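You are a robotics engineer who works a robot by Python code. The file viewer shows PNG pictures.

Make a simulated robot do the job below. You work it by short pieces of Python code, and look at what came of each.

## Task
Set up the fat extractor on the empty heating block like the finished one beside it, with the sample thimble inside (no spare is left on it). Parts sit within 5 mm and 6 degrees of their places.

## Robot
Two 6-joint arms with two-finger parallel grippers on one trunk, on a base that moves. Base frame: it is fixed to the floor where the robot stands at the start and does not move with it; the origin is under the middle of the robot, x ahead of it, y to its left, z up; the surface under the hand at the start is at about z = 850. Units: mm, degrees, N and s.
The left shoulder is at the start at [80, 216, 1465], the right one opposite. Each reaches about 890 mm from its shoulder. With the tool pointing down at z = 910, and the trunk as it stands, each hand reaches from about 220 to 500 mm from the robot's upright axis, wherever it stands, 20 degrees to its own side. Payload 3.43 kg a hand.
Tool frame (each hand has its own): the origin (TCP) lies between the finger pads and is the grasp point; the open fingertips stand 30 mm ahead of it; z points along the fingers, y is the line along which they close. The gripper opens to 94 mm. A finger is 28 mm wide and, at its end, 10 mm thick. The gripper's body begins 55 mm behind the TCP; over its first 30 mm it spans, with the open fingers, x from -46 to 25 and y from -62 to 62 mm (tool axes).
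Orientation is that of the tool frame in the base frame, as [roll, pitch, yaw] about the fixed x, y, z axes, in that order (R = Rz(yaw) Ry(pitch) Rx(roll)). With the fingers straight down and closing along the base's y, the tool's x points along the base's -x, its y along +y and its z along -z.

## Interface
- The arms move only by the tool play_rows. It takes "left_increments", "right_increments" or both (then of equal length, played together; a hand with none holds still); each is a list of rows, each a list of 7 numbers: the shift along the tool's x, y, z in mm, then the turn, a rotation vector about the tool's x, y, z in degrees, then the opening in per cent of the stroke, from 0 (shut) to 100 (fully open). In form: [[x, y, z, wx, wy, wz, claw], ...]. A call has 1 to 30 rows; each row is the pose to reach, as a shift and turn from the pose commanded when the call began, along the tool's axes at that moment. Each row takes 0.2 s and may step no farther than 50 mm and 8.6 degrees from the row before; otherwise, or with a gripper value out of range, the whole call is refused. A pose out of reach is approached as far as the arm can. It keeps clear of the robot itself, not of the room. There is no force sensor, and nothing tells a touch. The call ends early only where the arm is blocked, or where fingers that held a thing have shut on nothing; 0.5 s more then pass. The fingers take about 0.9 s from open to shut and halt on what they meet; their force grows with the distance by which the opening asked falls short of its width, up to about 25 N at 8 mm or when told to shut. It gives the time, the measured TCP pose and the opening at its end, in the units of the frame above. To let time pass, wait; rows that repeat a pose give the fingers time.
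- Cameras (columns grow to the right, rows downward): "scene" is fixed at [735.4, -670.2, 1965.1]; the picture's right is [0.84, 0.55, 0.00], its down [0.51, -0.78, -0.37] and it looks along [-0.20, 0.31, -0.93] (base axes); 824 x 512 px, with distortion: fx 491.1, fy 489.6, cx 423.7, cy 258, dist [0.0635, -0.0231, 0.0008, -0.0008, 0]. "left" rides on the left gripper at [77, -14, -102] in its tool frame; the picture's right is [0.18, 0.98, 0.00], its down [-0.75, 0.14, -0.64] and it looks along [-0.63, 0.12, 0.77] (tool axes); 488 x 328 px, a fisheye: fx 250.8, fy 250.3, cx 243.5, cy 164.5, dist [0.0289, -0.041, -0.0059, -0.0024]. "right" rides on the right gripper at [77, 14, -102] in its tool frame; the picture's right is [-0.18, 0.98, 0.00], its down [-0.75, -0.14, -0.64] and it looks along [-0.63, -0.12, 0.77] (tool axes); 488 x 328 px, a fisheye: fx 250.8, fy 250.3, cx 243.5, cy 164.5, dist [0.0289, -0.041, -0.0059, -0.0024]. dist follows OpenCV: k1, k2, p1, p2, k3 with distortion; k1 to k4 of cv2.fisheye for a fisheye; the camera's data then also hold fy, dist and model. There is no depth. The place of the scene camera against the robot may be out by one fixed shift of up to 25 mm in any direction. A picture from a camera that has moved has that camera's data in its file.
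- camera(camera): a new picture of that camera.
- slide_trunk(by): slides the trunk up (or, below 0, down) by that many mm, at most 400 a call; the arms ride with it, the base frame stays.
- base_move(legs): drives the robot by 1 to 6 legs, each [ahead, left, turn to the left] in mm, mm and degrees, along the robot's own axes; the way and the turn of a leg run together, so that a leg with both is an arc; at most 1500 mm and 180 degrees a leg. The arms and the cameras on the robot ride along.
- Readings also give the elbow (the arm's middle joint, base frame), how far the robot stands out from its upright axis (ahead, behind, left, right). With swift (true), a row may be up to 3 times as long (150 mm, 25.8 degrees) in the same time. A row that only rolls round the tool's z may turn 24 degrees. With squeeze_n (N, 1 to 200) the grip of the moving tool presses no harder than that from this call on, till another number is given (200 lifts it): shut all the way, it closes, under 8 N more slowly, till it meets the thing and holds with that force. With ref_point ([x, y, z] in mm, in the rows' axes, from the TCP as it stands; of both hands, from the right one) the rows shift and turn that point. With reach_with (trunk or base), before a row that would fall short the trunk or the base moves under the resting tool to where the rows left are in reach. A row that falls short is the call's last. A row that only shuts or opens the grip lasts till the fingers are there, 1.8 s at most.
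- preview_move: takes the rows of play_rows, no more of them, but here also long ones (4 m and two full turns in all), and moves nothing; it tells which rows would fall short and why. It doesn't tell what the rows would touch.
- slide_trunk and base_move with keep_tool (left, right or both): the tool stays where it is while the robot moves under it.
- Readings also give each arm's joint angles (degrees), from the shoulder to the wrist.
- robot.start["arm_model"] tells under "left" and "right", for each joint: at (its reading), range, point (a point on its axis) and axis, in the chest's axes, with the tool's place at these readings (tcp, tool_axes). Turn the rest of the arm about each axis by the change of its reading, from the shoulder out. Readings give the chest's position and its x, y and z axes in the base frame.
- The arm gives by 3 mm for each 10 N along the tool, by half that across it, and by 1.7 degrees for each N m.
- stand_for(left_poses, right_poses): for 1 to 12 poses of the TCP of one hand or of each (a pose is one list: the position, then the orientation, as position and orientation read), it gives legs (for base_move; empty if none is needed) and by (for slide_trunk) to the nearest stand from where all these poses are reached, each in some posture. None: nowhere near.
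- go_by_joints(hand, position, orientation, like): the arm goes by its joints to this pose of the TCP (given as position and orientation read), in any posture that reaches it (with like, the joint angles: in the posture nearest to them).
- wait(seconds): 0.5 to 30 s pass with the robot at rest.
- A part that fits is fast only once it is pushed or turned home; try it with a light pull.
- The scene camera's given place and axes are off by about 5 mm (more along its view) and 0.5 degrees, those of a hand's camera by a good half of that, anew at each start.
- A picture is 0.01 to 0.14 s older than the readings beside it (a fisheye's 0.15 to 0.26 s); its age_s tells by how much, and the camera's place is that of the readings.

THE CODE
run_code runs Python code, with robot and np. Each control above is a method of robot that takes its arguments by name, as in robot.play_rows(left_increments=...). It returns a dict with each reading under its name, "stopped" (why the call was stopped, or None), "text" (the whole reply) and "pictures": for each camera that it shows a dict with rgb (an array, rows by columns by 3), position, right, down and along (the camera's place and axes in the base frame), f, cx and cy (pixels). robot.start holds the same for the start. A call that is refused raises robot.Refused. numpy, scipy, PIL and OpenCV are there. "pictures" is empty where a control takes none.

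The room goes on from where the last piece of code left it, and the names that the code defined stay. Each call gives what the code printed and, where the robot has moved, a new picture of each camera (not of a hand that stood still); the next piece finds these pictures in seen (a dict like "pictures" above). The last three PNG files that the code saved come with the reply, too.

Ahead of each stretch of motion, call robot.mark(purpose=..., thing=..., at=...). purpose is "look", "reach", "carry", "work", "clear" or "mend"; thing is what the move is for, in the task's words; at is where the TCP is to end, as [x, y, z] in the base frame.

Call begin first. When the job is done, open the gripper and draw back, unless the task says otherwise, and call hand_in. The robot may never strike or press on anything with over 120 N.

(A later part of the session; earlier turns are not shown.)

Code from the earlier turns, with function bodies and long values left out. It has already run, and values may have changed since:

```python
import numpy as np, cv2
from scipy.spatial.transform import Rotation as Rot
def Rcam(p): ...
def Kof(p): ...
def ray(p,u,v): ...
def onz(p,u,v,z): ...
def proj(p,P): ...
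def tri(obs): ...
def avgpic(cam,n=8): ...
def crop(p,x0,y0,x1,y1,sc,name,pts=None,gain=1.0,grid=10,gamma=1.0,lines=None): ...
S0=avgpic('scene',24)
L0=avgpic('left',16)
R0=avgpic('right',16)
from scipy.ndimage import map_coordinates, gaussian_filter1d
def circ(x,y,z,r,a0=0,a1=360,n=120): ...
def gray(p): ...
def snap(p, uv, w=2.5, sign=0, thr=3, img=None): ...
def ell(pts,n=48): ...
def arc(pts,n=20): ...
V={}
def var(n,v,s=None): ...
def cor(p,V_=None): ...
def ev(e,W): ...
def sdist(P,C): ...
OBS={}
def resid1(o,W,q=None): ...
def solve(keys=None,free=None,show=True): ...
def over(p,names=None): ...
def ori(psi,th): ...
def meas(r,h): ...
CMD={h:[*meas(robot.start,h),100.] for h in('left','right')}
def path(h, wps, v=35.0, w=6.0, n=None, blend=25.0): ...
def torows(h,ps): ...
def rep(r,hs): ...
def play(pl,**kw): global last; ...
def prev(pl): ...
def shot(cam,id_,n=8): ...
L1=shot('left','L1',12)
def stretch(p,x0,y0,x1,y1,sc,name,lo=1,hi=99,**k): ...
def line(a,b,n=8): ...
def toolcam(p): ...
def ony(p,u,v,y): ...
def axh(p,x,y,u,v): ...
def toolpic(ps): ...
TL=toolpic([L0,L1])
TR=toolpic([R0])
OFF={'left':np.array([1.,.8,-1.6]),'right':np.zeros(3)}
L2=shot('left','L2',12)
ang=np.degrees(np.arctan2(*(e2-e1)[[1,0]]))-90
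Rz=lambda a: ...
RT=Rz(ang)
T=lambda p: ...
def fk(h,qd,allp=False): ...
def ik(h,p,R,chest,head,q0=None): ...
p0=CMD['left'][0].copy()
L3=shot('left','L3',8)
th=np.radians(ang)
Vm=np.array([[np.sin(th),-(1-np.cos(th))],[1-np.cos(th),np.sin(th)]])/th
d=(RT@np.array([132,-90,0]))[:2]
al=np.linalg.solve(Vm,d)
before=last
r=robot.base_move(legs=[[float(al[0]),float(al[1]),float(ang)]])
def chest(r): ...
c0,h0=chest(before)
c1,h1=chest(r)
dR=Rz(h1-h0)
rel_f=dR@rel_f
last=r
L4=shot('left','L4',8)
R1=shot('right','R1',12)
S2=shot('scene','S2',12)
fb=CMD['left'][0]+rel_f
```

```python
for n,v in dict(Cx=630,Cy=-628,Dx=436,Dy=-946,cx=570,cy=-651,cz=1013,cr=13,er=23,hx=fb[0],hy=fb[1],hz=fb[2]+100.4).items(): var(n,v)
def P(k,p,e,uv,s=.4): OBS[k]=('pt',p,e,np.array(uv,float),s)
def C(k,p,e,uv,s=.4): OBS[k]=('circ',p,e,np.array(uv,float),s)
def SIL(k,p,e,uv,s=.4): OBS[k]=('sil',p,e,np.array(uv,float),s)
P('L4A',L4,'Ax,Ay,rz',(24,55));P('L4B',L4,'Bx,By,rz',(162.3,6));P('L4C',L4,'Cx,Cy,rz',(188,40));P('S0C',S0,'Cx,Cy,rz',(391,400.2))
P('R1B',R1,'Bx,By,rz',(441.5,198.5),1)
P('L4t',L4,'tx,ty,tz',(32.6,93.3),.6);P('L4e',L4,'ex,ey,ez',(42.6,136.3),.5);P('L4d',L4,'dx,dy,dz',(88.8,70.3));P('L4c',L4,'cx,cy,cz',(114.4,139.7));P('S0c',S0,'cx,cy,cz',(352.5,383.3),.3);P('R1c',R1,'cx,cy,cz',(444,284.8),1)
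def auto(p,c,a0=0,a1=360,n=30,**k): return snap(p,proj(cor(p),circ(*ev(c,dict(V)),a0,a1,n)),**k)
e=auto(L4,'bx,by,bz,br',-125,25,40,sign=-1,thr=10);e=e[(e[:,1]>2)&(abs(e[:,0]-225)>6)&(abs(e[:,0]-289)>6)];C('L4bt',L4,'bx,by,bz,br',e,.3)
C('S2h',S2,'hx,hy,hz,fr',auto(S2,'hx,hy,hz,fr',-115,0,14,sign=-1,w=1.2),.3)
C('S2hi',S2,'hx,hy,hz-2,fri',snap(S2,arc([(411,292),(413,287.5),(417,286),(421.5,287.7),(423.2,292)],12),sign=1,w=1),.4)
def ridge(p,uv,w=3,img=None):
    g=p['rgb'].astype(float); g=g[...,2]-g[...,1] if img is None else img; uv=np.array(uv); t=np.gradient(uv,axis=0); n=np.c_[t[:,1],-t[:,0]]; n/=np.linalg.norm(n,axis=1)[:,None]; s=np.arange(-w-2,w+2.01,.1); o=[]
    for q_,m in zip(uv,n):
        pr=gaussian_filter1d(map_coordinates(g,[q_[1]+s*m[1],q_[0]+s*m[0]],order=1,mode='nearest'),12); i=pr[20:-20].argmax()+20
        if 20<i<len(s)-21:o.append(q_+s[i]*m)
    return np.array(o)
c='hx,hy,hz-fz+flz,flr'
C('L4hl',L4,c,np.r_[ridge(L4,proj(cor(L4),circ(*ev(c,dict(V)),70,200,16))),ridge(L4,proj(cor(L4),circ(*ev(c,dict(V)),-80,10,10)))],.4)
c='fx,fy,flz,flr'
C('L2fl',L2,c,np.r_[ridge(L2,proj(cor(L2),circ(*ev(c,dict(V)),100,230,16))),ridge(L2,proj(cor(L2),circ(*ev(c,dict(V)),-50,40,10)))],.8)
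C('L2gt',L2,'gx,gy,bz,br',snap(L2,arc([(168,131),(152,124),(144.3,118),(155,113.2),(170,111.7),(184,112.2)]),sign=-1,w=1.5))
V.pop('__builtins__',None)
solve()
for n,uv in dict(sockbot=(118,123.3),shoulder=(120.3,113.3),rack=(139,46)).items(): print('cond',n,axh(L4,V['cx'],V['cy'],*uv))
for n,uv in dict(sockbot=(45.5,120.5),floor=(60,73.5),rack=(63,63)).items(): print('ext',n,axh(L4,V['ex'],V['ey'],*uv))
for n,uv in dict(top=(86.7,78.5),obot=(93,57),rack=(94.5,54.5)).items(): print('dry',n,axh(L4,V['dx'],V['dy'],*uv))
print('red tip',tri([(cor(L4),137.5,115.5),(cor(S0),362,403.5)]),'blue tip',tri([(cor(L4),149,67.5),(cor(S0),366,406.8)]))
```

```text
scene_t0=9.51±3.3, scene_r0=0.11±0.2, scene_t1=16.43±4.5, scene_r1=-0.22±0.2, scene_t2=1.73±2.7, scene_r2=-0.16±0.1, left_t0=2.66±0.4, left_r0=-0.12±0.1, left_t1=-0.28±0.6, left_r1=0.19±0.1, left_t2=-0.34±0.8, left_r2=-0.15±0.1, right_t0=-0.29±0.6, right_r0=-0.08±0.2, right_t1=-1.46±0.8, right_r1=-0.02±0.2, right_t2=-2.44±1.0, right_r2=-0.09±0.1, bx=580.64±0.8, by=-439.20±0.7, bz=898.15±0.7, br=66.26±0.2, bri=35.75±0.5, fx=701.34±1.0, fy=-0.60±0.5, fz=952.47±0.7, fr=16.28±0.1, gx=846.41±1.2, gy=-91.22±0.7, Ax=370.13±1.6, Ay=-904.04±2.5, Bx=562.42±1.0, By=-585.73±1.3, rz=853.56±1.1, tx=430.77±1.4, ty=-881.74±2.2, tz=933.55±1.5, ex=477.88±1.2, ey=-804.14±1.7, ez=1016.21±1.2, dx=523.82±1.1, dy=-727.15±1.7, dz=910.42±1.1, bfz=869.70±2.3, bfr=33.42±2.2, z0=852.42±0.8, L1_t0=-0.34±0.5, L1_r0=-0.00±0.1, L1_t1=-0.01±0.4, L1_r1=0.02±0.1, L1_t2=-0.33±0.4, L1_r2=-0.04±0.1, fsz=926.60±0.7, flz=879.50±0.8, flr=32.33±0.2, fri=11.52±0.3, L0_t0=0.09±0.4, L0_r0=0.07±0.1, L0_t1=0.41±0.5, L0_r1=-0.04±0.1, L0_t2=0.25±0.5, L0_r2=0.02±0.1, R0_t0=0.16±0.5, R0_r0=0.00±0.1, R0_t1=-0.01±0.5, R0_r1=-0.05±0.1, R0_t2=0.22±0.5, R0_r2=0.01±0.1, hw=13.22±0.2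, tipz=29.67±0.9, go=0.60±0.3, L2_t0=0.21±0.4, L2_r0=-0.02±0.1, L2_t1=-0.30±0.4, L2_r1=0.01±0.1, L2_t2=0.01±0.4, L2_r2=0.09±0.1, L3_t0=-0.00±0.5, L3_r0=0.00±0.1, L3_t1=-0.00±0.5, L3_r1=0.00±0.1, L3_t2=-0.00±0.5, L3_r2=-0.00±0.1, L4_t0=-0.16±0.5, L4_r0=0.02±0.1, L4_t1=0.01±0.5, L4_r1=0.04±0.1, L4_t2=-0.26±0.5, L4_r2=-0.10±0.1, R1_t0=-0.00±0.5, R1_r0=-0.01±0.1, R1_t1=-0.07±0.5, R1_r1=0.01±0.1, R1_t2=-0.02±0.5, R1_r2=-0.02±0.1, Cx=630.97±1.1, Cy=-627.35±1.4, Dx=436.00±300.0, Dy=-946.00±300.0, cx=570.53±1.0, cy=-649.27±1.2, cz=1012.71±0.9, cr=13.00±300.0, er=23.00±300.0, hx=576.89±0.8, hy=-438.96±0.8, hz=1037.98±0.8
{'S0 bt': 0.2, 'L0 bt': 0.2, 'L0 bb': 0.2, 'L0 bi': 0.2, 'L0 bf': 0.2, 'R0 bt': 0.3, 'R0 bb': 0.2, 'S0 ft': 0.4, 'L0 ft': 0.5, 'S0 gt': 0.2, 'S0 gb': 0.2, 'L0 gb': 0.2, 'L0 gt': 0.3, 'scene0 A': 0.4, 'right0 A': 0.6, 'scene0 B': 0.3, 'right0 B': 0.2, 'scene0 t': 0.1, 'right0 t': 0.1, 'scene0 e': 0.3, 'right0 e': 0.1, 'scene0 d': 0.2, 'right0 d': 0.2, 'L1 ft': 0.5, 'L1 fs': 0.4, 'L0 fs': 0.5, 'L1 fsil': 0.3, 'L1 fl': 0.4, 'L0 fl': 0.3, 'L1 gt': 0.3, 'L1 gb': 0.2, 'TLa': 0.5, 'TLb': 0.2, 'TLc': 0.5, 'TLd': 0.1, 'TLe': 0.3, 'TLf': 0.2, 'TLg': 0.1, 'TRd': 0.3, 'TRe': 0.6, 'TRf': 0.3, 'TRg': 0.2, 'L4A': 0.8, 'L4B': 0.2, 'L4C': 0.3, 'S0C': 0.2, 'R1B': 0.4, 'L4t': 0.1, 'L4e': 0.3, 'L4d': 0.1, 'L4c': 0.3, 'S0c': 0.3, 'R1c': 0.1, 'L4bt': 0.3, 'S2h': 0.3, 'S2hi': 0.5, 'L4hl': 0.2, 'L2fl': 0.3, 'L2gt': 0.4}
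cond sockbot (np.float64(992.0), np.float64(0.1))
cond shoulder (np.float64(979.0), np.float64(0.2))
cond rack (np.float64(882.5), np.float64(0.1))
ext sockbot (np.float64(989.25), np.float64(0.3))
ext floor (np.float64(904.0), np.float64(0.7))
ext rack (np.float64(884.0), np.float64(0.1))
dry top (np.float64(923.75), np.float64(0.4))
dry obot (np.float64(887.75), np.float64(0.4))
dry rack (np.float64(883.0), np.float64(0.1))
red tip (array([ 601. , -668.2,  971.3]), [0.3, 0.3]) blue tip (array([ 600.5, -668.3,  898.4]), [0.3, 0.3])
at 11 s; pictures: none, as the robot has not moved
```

```python
var('glz',901)
C('L1gl',L1,'gx,gy,glz,flr',ridge(L1,arc([(189,96.3),(194,95),(199,94.7),(207,95.3),(215,97)],10),w=1.5),.3)
solve(keys=['L1gl'],free=['glz'])
rise=V['glz']-V['flz']; print('rise',rise)
dxy=np.array([V['bx']-V['hx'],V['by']-V['hy'],0]); dz=V['fz']+rise-V['hz']; print(dxy,dz)
p0=CMD['left'][0].copy(); tgt=p0+dxy+[0,0,dz-.8]
robot.mark(purpose='carry',thing='flask',at=(tgt+OFF['left']).tolist())
r=play({'left':path('left',[(p0+dxy+[0,0,-25],None,0),(tgt,None,0)],v=10,blend=8)})
L5=shot('left','L5',8);S3=shot('scene','S3',8)
crop(np.hstack([L4['rgb'][:,150:350],L5['rgb'][:,150:350]]),0,0,400,220,4,'a.png',gamma=.9,grid=20)
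crop(S3,385,275,455,345,12,'c.png',grid=5,pts=np.r_[proj(cor(S3),circ(V['bx'],V['by'],V['fz']+rise,16.3,n=30))])
```

```text
glz=901.65±0.2
{'L1gl': 0.2}
rise 22.151143039593876
[ 3.8 -0.2  0. ] -63.36112241711737
stopped: None t 12.8 chest [64.2, -146.2, 1464.3]
left pos [ 574.6 -433.   969. ] meas-cmd [ 1.7  0.8 -1.2] rot [-0.24, -0.02, 0.03] grip 34.6 q [-21.8, 6.6, 0.0, 90.9, -1.6, -52.4, 2.4]
L5 cam in tool [  77.7  -14.3 -100.7] [-33.19, -27.61, 76.01]
at 13 s; pictures: scene, left, a.png, c.png
```

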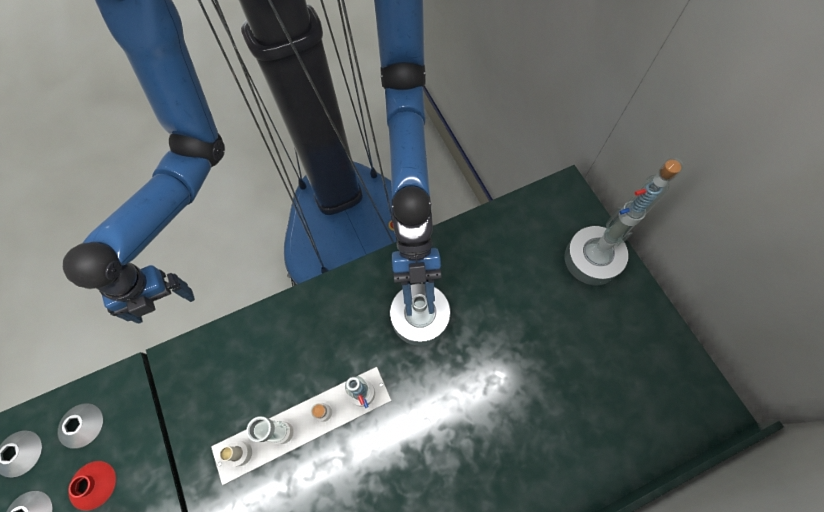

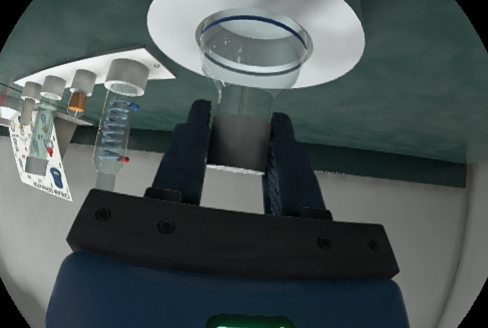

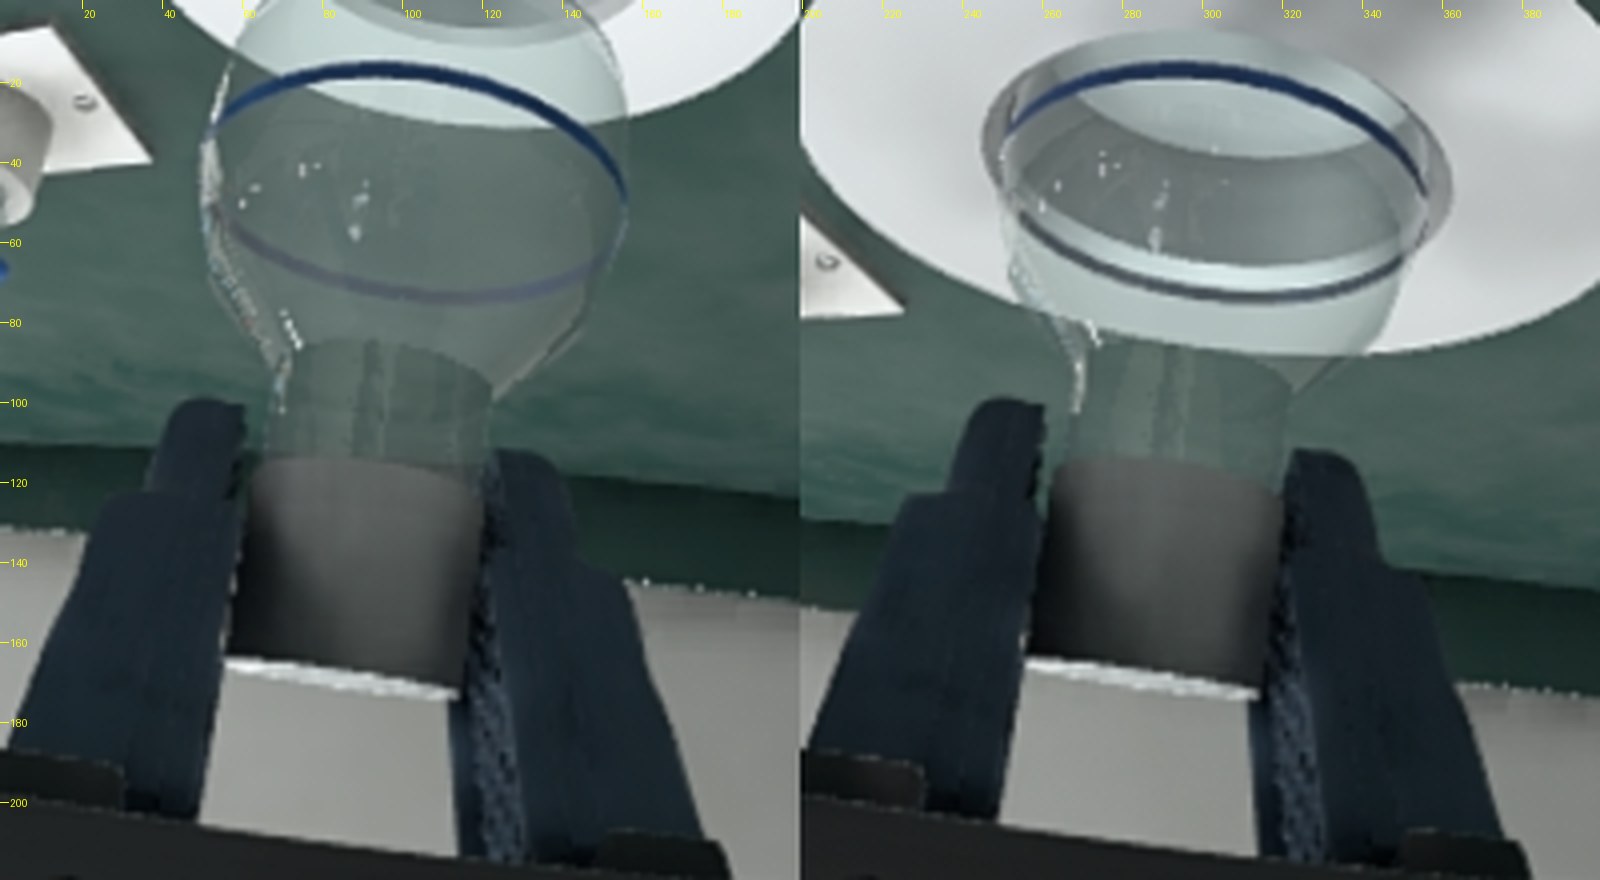

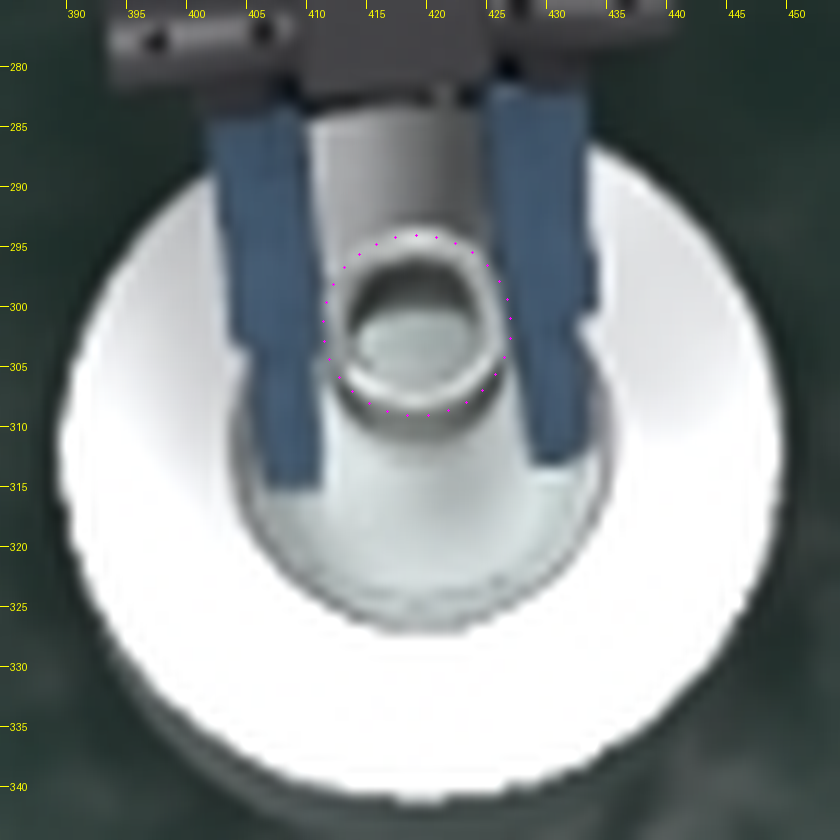

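```python
for n,v in dict(Fx=V['bx'],Fy=V['by'],Flz=901.6).items(): var(n,v)
c='Fx,Fy,Flz,flr'
C('L5fl',L5,c,np.r_[ridge(L5,proj(cor(L5),circ(*ev(c,dict(V)),70,200,16))),ridge(L5,proj(cor(L5),circ(*ev(c,dict(V)),-80,10,10)))],.3)
e=auto(L5,'bx,by,bz,br',-165,65,50,sign=-1,thr=10);C('L5bt',L5,'bx,by,bz,br',e[e[:,1]>3],.3)
C('L5bi',L5,'bx,by,bz,bri',auto(L5,'bx,by,bz,bri',0,350,36,sign=1,thr=4,w=1.5),.4)
C('L5bf',L5,'bx,by,bfz,bfr',snap(L5,arc([(224,25),(240,34.5),(260,38.5),(280,38),(293,34.5)]),sign=-1,w=2),.4)
var('bfr',33.3,.7)
solve(show=False);print({k:round(V[k],1) for k in'bx by bz Fx Fy Flz glz flz z0 bfz bfr'.split()})
Rpark=ori(ang-64,25); ppark=RT@np.array([600,175,1150.])
Re=ori(ang+55,45); ge=np.array([V['ex'],V['ey'],1003])-8*Re[:,2]
ch,hd=chest(last)
print(ik('right',ge,Re,ch,hd),ik('left',ppark,Rpark,ch,hd))
print([T(Rz(hd)@p+ch) for p in fk('left',ik('left',ppark,Rpark,ch,hd)[0],True)[2]])
p0,R0_=CMD['left'][:2]
CMD['left'][2]=62
pL=[(p0,R0_,62.)]+path('left',[(p0-75*R0_[:,2],None,62),(ppark,Rpark,100)],v=35)
pR=path('right',[(ge-80*Re[:,2],Re,85)],n=len(pL))
print(len(pL),prev({'left':pL,'right':pR})['text'])
```

```text
{'bx': 580.5, 'by': -439.1, 'bz': 898.2, 'Fx': 579.7, 'Fy': -438.5, 'Flz': 902.2, 'glz': 901.7, 'flz': 879.6, 'z0': 852.5, 'bfz': 870.0, 'bfr': 33.3}
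(array([ 26.2,  43.3,   0. ,  40.3,  45.3, -79.1, -88.3]), 0.0) (array([  35.1,    7.6,    0. ,  112.4,   71.8, -109.7,  -65.3]), 0.0)
[array([ 209.7,  123.9, 1566.4]), array([ 209.7,  123.9, 1464.5]), array([ 221.4,  132.1, 1356.7]), array([ 278.8,  172.5, 1110.1]), array([ 365.8,  234. , 1128.7]), array([ 518.5,  342. , 1236.6]), array([ 546.3,  285. , 1207. ])]
15 every row is in reach
at 13 s; pictures: scene
```

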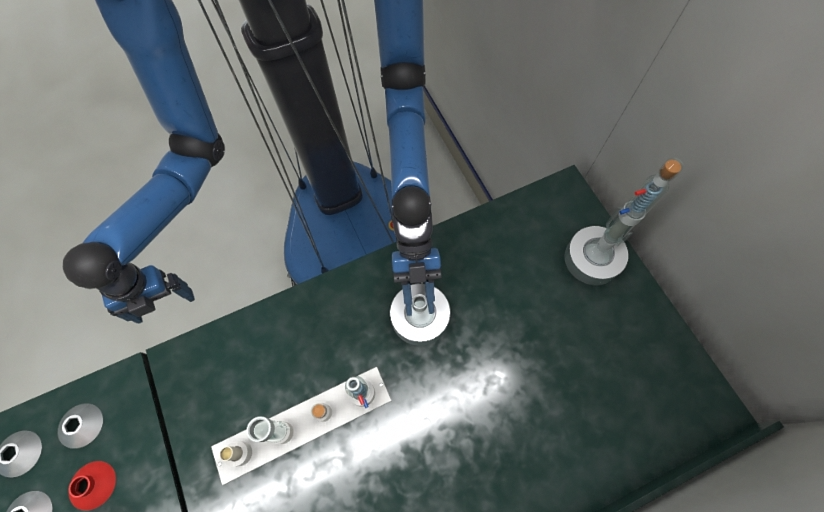

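```python
CMD['left'][2]=0
robot.mark(purpose='clear',thing='flask',at=ppark.tolist())
p0,R0_=CMD['left'][:2]; p1=p0+[0,0,-1.]
r=play({'left':[(p1,R0_,0.),(p1,R0_,62.)]})
if r['left_grip_width']>50:
    pL=path('left',[(p1-75*R0_[:,2],None,62),(ppark,Rpark,100)],v=35)
    r=play({'left':pL})
    robot.mark(purpose='reach',thing='extractor body',at=ge.tolist())
    r=play({'right':path('right',[(ge-80*Re[:,2],Re,85)])})
L6=shot('left','L6',12);R2=shot('right','R2',16);S4=shot('scene','S4',12)
crop(R2,130,0,370,220,5,'a.png',gamma=.8,pts=proj(cor(R2),circ(V['ex'],V['ey'],V['ez'],23,n=40)))
crop(L6,100,0,370,220,4,'b.png',gamma=.8,pts=proj(cor(L6),circ(V['bx'],V['by'],V['fz']+rise,16.3,n=20)))
```

```text
stopped: None t 13.9 chest [64.2, -146.3, 1464.3]
left pos [ 575.5 -432.5  967. ] meas-cmd [ 2.6  1.3 -2.2] rot [-0.13, 0.16, -0.14] grip 58.1 q [-21.8, 6.7, 0.0, 90.6, -1.5, -52.2, 2.3]
stopped: None t 17.1 chest [64.3, -146.2, 1464.3]
left pos [ 607.4 -157.6 1147. ] meas-cmd [ 3.2  2.2 -3. ] rot [-0.12, -0.2, 0.23] grip 93.8 q [35.4, 7.7, 0.0, 111.4, 71.7, -109.5, -66.3]
stopped: None t 20.8 chest [64.3, -146.3, 1464.3]
right pos [ 420.9 -829.6 1066.1] meas-cmd [ 0.1 -0.5  0.9] rot [0.02, 0.12, 0.15] grip 79.0 q [31.6, 40.1, 0.0, 56.5, 44.8, -92.3, -82.9]
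L6 cam in tool [  78.9  -14.7 -100. ] [-33.23, -27.46, 75.99]
R2 cam in tool [  77.8   14.8 -102.2] [-29.0, -34.99, 96.05]
at 21 s; pictures: scene, right, left, a.png, b.png
```

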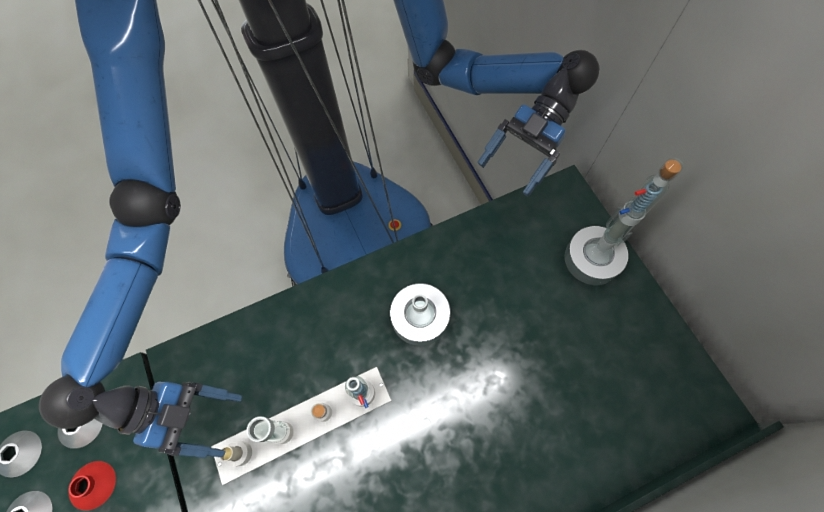

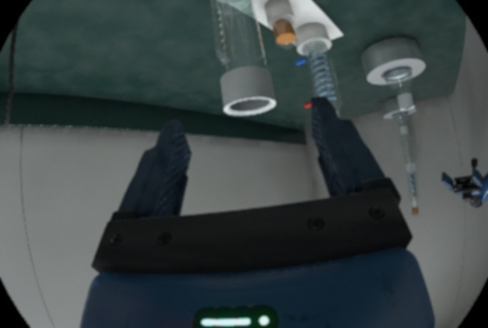

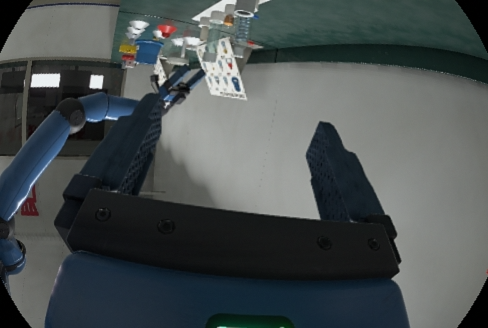

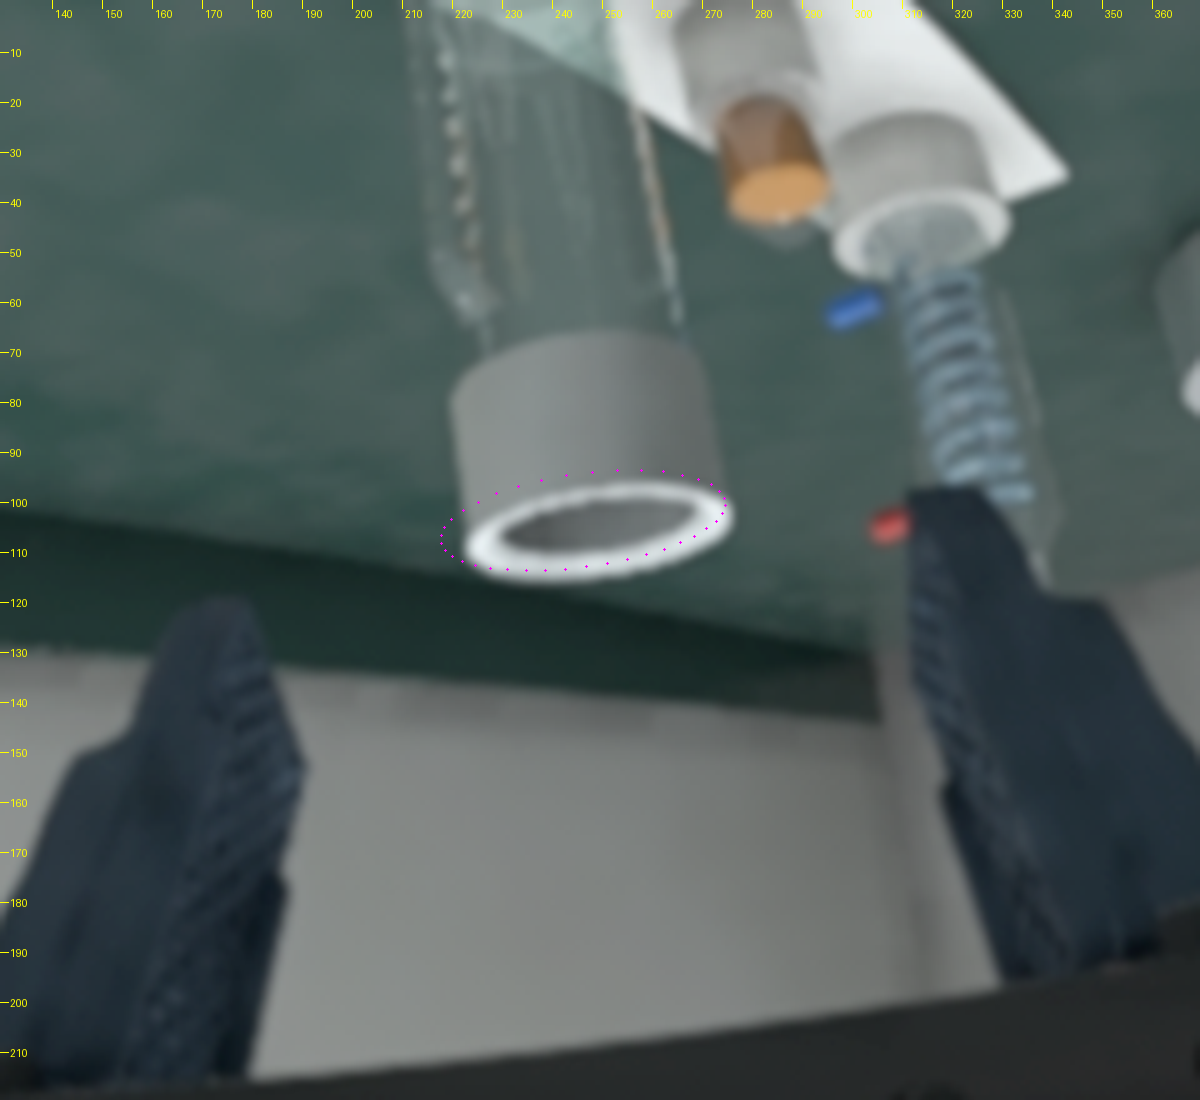

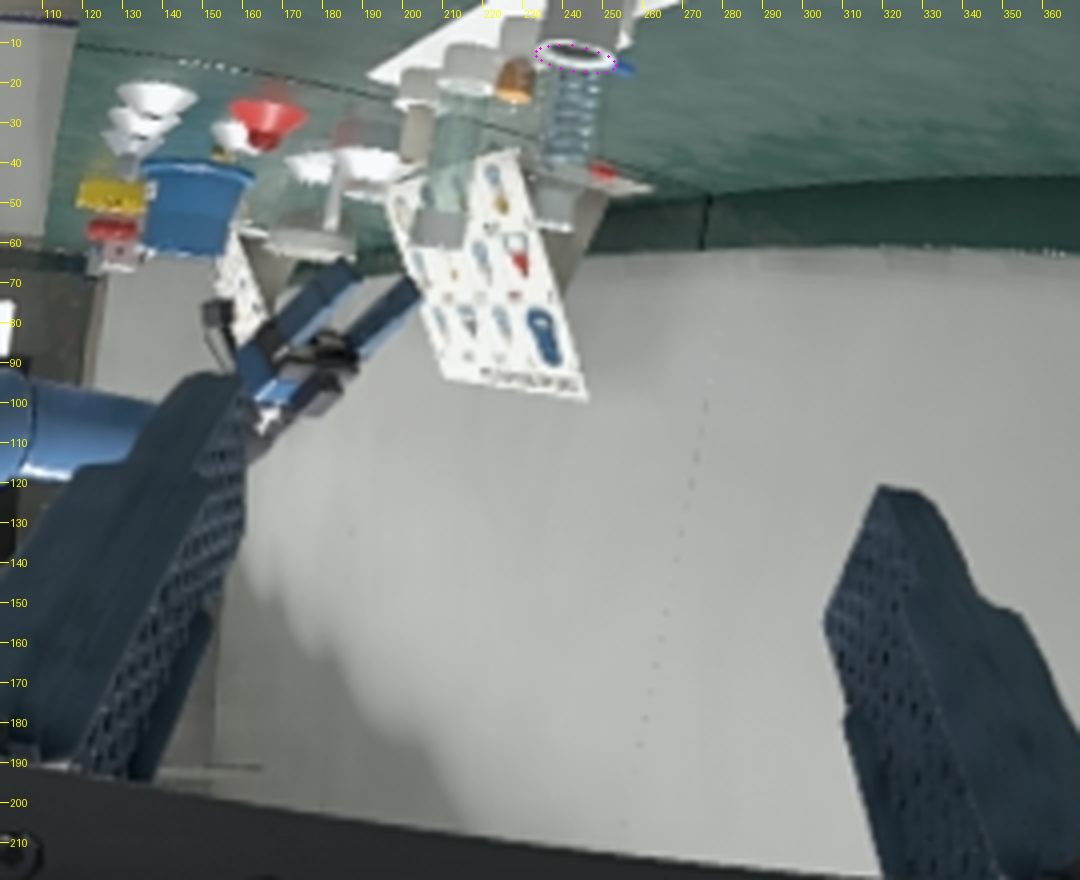

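```python
V['er']=21.6;var('esz',989);var('eri',16.5);var('Fz',975);var('F2x',580);var('F2y',-439)
C('R2e',R2,'ex,ey,ez,er',snap(R2,ell([(222.4,109),(235,99.5),(255,95.6),(276,102.5),(262,112),(238,115.6)],36),sign=-1,w=1.5),.4)
C('R2es',R2,'ex,ey,esz,er',snap(R2,arc([(222,75),(232,69),(250,65.3),(260,66.5),(266,69.5)]),sign=-1,w=1.5),.5)
C('R2ei',R2,'ex,ey,ez-2,eri',snap(R2,ell([(229.8,107),(238,102.2),(254,99.3),(269.2,102),(260,107.5),(240,110.3)],30),sign=1,w=1.2),.6)
C('S4e',S4,'ex,ey,ez,er+.5',auto(S4,'ex,ey,ez,er',sign=-1,w=1.5,thr=25),.3)
C('S4F',S4,'F2x,F2y,Fz-2,fri',snap(S4,arc([(413.5,302),(415,297.7),(419,296),(423,297.5),(424.5,302)],12),sign=1,w=1.3),.4)
C('S4F2',S4,'F2x,F2y,Fz,fr',auto(S4,'F2x,F2y,Fz,fr',-115,0,14,sign=-1,w=1.2),.3)
C('L6F',L6,'F2x,F2y,Fz,fr',auto(L6,'F2x,F2y,Fz,fr',sign=-1,w=1.5,thr=8),.4)
P('R2C',R2,'Cx,Cy,rz',(343.8,34.3),.6);P('R2d',R2,'dx,dy,dz',(285,38.3),.5)
C('R2bt',R2,'bx,by,bz,br',auto(R2,'bx,by,bz,br',70,330,30,sign=-1,w=3.5,thr=5),.4)
P('L6e',L6,'ex,ey,ez',(208.3,60.5),.7);P('L6c',L6,'cx,cy,cz',(237.7,55.6),.6)
TL2=toolpic([L0,L1,L2,L3,L4,L5,L6]);TL.update(TL2);TR.update(toolpic([R0,R1,R2]))
def show(s): print({k:round(V[k],1) for k in s.split()})
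def rms(pref): print({k:round(float(np.sqrt(np.mean(resid1(o,dict(V))**2))),1) for k,o in OBS.items() if k.startswith(pref)})
solve(show=False);show('bx by bz F2x F2y Fz ex ey ez er eri esz tx ty tz cx cy cz dx dy dz right_t0 right_t1 right_t2 right_r0 right_r1 right_r2');rms(('R2','L6','S4','TR','right'))
R2['rgb']=avgpic('right',30)['rgb']
stretch(R2,200,0,285,85,13,'a.png',lo=2,hi=80,grid=5)
stretch(R2,355,30,435,225,6,'b.png',grid=10)
stretch(S4,240,410,300,450,20,'c.png',grid=5,lo=25,hi=99)
```

```text
{'bx': 580.7, 'by': -439.1, 'bz': 898.7, 'F2x': 580.2, 'F2y': -437.6, 'Fz': 975.5, 'ex': 476.8, 'ey': -803.2, 'ez': 1017.8, 'er': 21.2, 'eri': 15.1, 'esz': 991.9, 'tx': 430.2, 'ty': -880.8, 'tz': 934.7, 'cx': 570.2, 'cy': -648.8, 'cz': 1013.4, 'dx': 523.7, 'dy': -726.9, 'dz': 911.4, 'right_t0': -1.8, 'right_t1': -1.6, 'right_t2': -2.5, 'right_r0': -0.1, 'right_r1': 0.1, 'right_r2': -0.1}
{'right0 A': 0.2, 'right0 B': 0.1, 'right0 t': 0.4, 'right0 e': 0.5, 'right0 d': 0.3, 'TRd': 0.1, 'TRe': 0.5, 'TRf': 0.2, 'TRg': 0.2, 'R2e': 0.6, 'R2es': 0.2, 'R2ei': 0.8, 'S4e': 0.4, 'S4F': 0.5, 'S4F2': 0.2, 'L6F': 0.2, 'R2C': 50.6, 'R2d': 0.4, 'R2bt': 0.3, 'L6e': 1.0, 'L6c': 0.5}
at 21 s; pictures: a.png, b.png, c.png
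```

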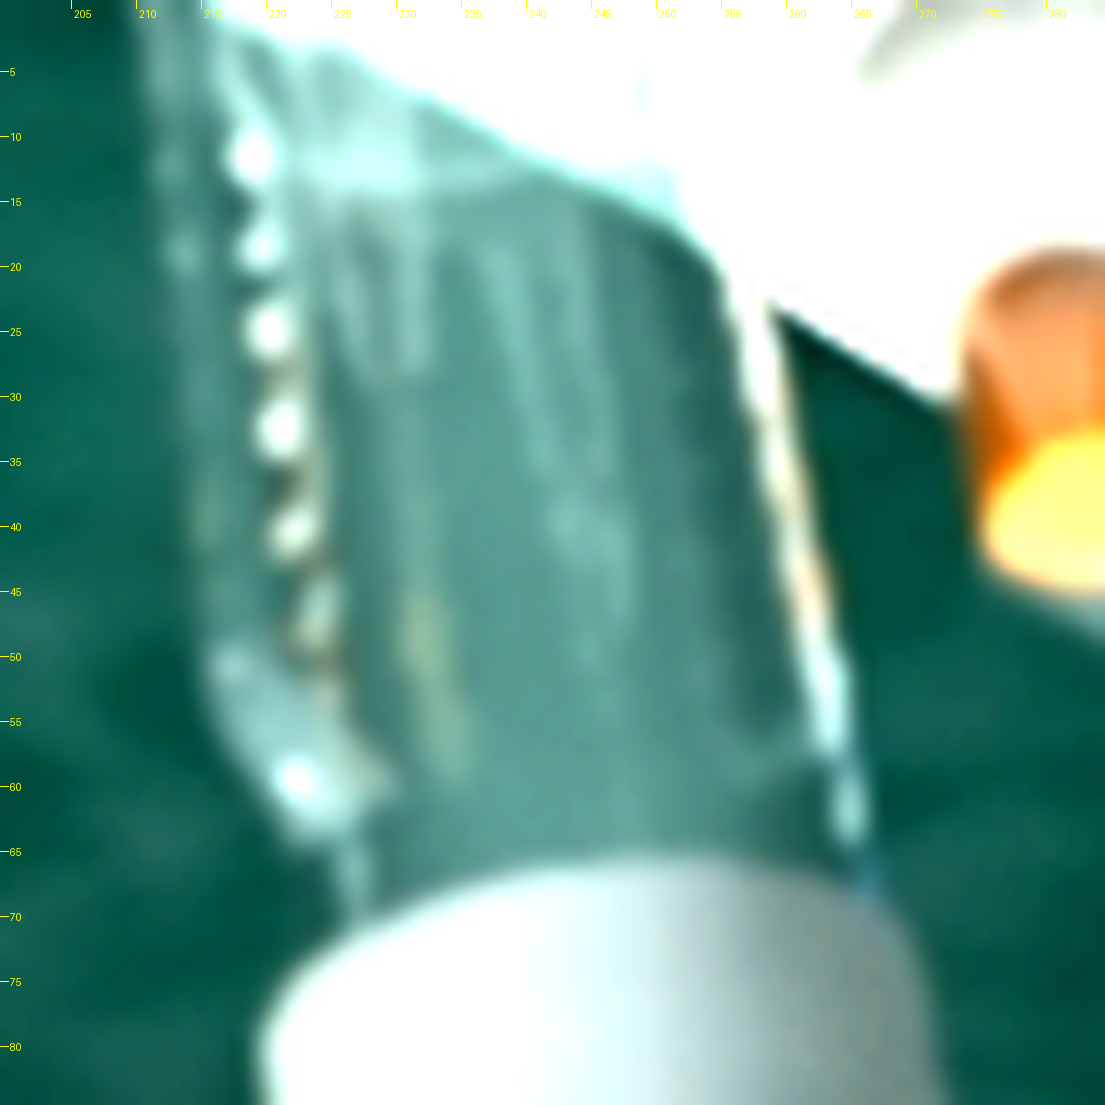

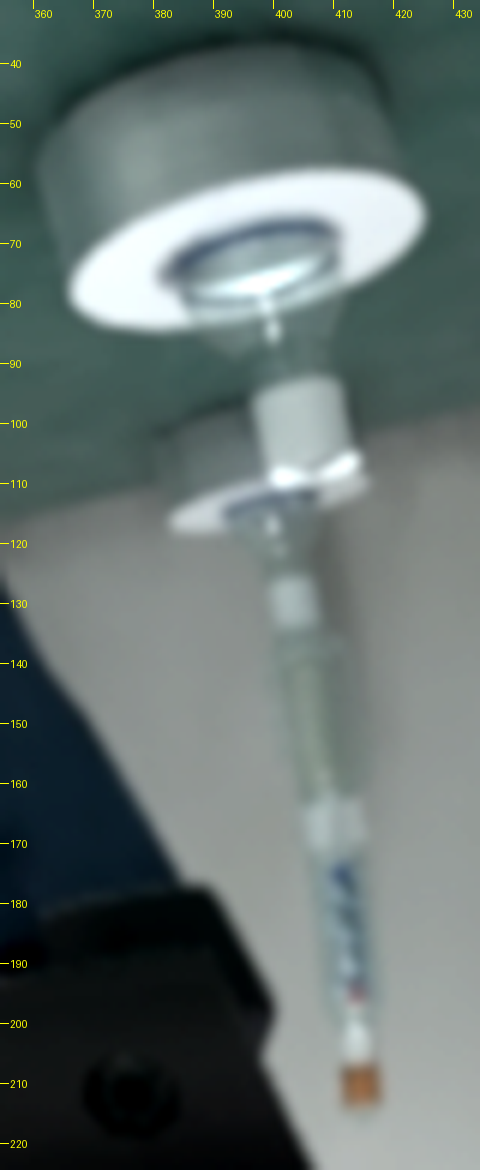

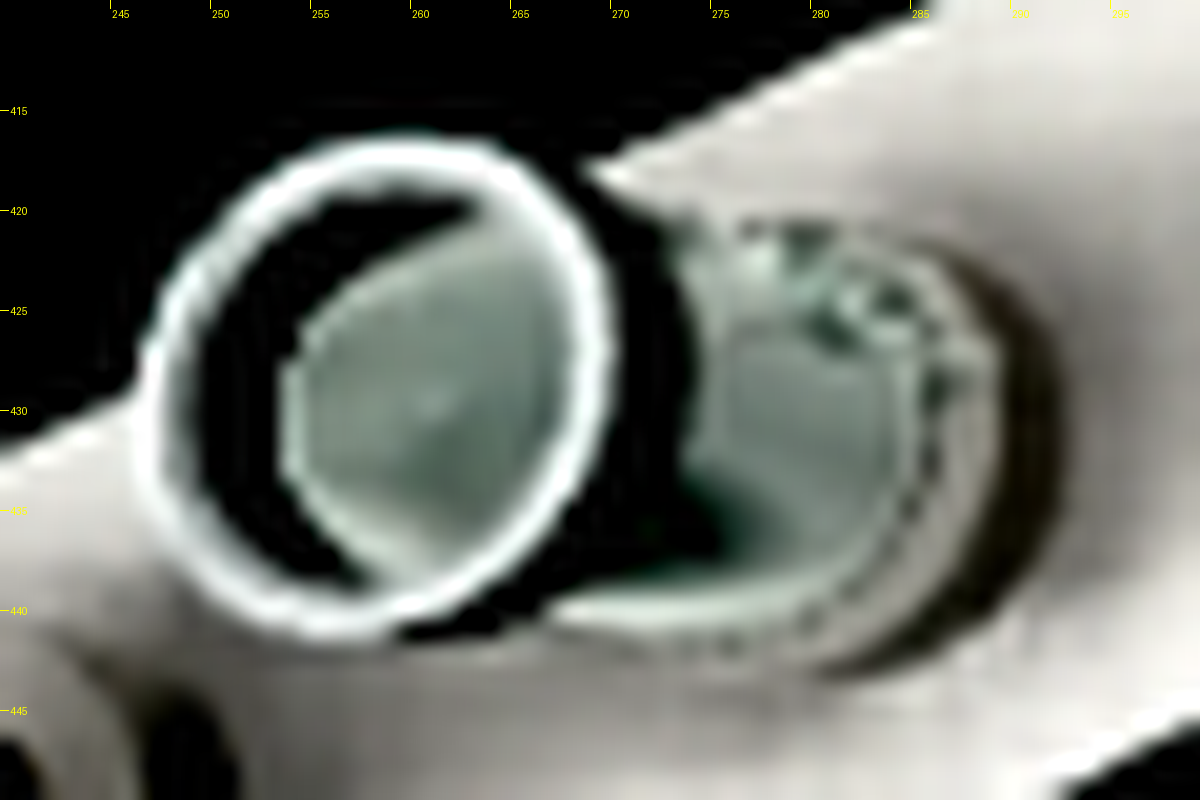

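```python
del OBS['R2C'];P('R2B',R2,'Bx,By,rz',(343.8,34.3),.6)
solve(show=False);show('bx by bz F2x F2y Fz ex ey ez er eri esz tx ty tz cx cy cz dx dy dz gx gy right_t0 right_t1 right_t2 right_r0 right_r1 right_r2');rms(('R2','L6','S4','TR','right'))
def vline(obs):
    A_=[];b=[]
    for p,u,v in obs:
        o,d=ray(cor(p),u,v); n=np.array([-d[1],d[0]]);n/=np.linalg.norm(n);A_.append(n);b.append(n@o[:2])
    return np.linalg.lstsq(np.array(A_),np.array(b),rcond=None)[0]
def pol(X,c): d=np.array(X[:2])-c; return round(float(np.linalg.norm(d)),1),round(float((np.degrees(np.arctan2(d[1],d[0]))-ang+180)%360-180),1)
G=np.array([V['gx'],V['gy']]);E=np.array([V['ex'],V['ey']]);Cc=np.array([V['cx'],V['cy']])
print('fin vapour',pol(vline([(S0,610.3,218.3),(L1,202,185)]),G))
def hit(p,u,v,c,rho):
    o,d=ray(cor(p),u,v); w=o[:2]-c; a=d[:2]@d[:2]; b=w@d[:2]; D=b*b-a*(w@w-rho**2)
    return [(pol(o+d*t,c)[1],round((o+d*t)[2],1)) for t in((-b-np.sqrt(D))/a,(-b+np.sqrt(D))/a)] if D>0 else None
for rho in(26,28,30): print(rho,'rack vapour',hit(R2,218.3,40,E,rho),'fin',hit(S0,610.3,218.3,G,rho),'fin siphon',hit(S0,629.3,233.3,G,rho))
X=tri([(cor(R0),41,236),(cor(R2),258.5,58)]);print('rack siphon top',X,pol(X[0],E))
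for n,uv in dict(exttop=(634.3,209.7),orangetop=(672.7,165.5),condsockbot=(659.7,180.3)).items(): print(n,axh(S0,*G,*uv))
for n,uv in dict(ftop=(404,133.5),extsockbot=(409.7,163),exttop=(410.7,171),orangetop=(414.7,213.7),orangebot=(414.4,207),red=(413.7,194.7),blue=(411.7,174.5)).items(): print(n,axh(R2,*G,*uv))
up=92
print('fin siphon',pol(onz(cor(S0),629.3,233.3,X[0][2]+up),G))
for n,o in dict(red=[(cor(L4),137.5,115.5),(cor(S0),362,403.5),(cor(R2),305,105)],blue=[(cor(L4),149,67.5),(cor(S0),366,406.8),(cor(R2),296,62.3)]).items():
    X=tri(o);print(n,X,pol(X[0],Cc))
for z in(1190,1195,1200): print(z,'fin red',pol(onz(cor(S0),635.7,192.7,z),G),'blue',pol(onz(cor(S0),620.3,212,z-73),G))
print('fin red tri',pol(vline([(S0,635.7,192.7),(R2,413.7,194.7)]),G),tri([(cor(S0),635.7,192.7),(cor(R2),413.7,194.7)]))
```

```text
{'bx': 580.7, 'by': -439.1, 'bz': 898.7, 'F2x': 580.1, 'F2y': -437.7, 'Fz': 975.5, 'ex': 476.6, 'ey': -803.3, 'ez': 1017.8, 'er': 21.2, 'eri': 15.1, 'esz': 991.9, 'tx': 430.1, 'ty': -881.0, 'tz': 934.7, 'cx': 570.1, 'cy': -648.8, 'cz': 1013.5, 'dx': 523.5, 'dy': -727.0, 'dz': 911.4, 'gx': 847.1, 'gy': -91.5, 'right_t0': -1.8, 'right_t1': -1.4, 'right_t2': -2.4, 'right_r0': -0.0, 'right_r1': 0.1, 'right_r2': -0.1}
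{'right0 A': 0.2, 'right0 B': 0.1, 'right0 t': 0.4, 'right0 e': 0.5, 'right0 d': 0.3, 'TRd': 0.2, 'TRe': 0.5, 'TRf': 0.2, 'TRg': 0.3, 'R2e': 0.6, 'R2es': 0.2, 'R2ei': 0.8, 'S4e': 0.4, 'S4F': 0.5, 'S4F2': 0.2, 'L6F': 0.2, 'R2d': 0.3, 'R2bt': 0.3, 'L6e': 1.0, 'L6c': 0.5, 'R2B': 0.5}
fin vapour (31.3, 167.7)
26 rack vapour [(-88.9, np.float64(963.5)), (1.0, np.float64(938.3))] fin [(-141.5, np.float64(1048.8)), (-170.4, np.float64(1028.7))] fin siphon [(-10.2, np.float64(1054.7)), (49.0, np.float64(1014.6))]
28 rack vapour [(-92.8, np.float64(965.3)), (5.0, np.float64(936.4))] fin [(-130.0, np.float64(1057.8)), (178.1, np.float64(1019.7))] fin siphon [(-16.8, np.float64(1060.4)), (55.6, np.float64(1008.9))]
30 rack vapour [(-96.1, np.float64(967.1)), (8.2, np.float64(934.6))] fin [(-123.0, np.float64(1064.1)), (171.1, np.float64(1013.4))] fin siphon [(-21.7, np.float64(1065.4)), (60.5, np.float64(1003.9))]
rack siphon top (array([ 489.7, -782. ,  962.8]), [0.8, 0.8]) (25.0, 89.5)
exttop (np.float64(1108.0), np.float64(0.3))
orangetop (np.float64(1263.0), np.float64(0.6))
condsockbot (np.float64(1216.75), np.float64(0.6))
ftop (np.float64(972.5), np.float64(0.3))
extsockbot (np.float64(1079.25), np.float64(0.1))
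exttop (np.float64(1107.5), np.float64(0.0))
orangetop (np.float64(1261.25), np.float64(0.4))
orangebot (np.float64(1236.75), np.float64(0.3))
red (np.float64(1192.5), np.float64(0.1))
blue (np.float64(1120.25), np.float64(0.5))
fin siphon (26.0, -10.4)
red (array([ 600.7, -668.3,  971.7]), [0.5, 0.6, 0.6]) (36.2, -1.5)
blue (array([ 600.3, -668.5,  899.1]), [0.3, 0.5, 0.4]) (35.9, -2.0)
1190 fin red (32.6, -101.2) blue (32.6, -99.8)
1195 fin red (35.7, -97.8) blue (35.5, -96.8)
1200 fin red (38.9, -95.0) blue (38.4, -94.3)
fin red tri (39.1, -94.9) (array([ 826.7, -116.5, 1189.3]), [1.9, 1.9])
at 21 s; pictures: none, as the robot has not moved
```

```python
def tcp_of(p):
    # tool pose implied by the fitted camera pose
    a=cor(p);b=cor(TR if p['cam']=='right' else TL); R=Rcam(a)@Rcam(b).T; return a['position']-R@b['position'],R
def off(p):
    t,R=tcp_of(p); return t-p['cmd'][0],Rot.from_matrix(R@p['cmd'][1].T).as_rotvec(degrees=True)
print(off(R1),off(R2),[off(p)[0] for p in (L1,L2,L3,L4,L5,L6)])
OFF['right']=off(R2)[0]
ge=np.array([V['ex'],V['ey'],1005])-8*Re[:,2]
robot.mark(purpose='reach',thing='extractor body',at=ge.tolist())
ps=path('right',[(ge-OFF['right'],Re,66)],v=20)
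ps.append((ps[-1][0],ps[-1][1],0.))
r=play({'right':ps},squeeze_n=18)
R3=shot('right','R3',12);S5=shot('scene','S5');print(off(R3))
crop(R3,130,0,370,220,5,'a.png',gamma=.7,pts=np.r_[proj(cor(R3),circ(V['ex'],V['ey'],V['ez'],V['er'],n=40)),proj(cor(R3),circ(V['ex'],V['ey'],V['esz'],V['er'],n=40))])
crop(S5,230,400,300,460,14,'b.png',grid=5,pts=proj(cor(S5),circ(V['ex'],V['ey'],V['ez'],V['er'],n=40)))
```

```text
(array([ 1.2,  0.4, -0.1]), array([0.1, 0. , 0. ])) (array([-0.6, -0.2, -0.4]), array([-0. ,  0.1,  0.2])) [array([ 1.7,  1.5, -2.4]), array([ 1.1,  1.3, -2.6]), array([ 1.9,  1.3, -0.4]), array([ 2.2,  1. , -2.2]), array([ 1.7,  1.3, -1.2]), array([ 3.5,  2.2, -4.5])]
stopped: None t 24.1 chest [64.3, -146.1, 1464.3]
right pos [ 473.2 -805.  1011.5] meas-cmd [1.1 0.4 0.4] rot [-0.32, -0.14, 0.12] grip 43.2 q [26.0, 43.0, 0.0, 41.4, 45.2, -79.5, -87.9]
R3 cam in tool [  77.9   14.1 -101.6] [-29.04, -34.71, 96.16]
(array([ 0.6,  0.7, -1.2]), array([-0.2, -0. ,  0.3]))
at 24 s; pictures: scene, right, a.png, b.png
```

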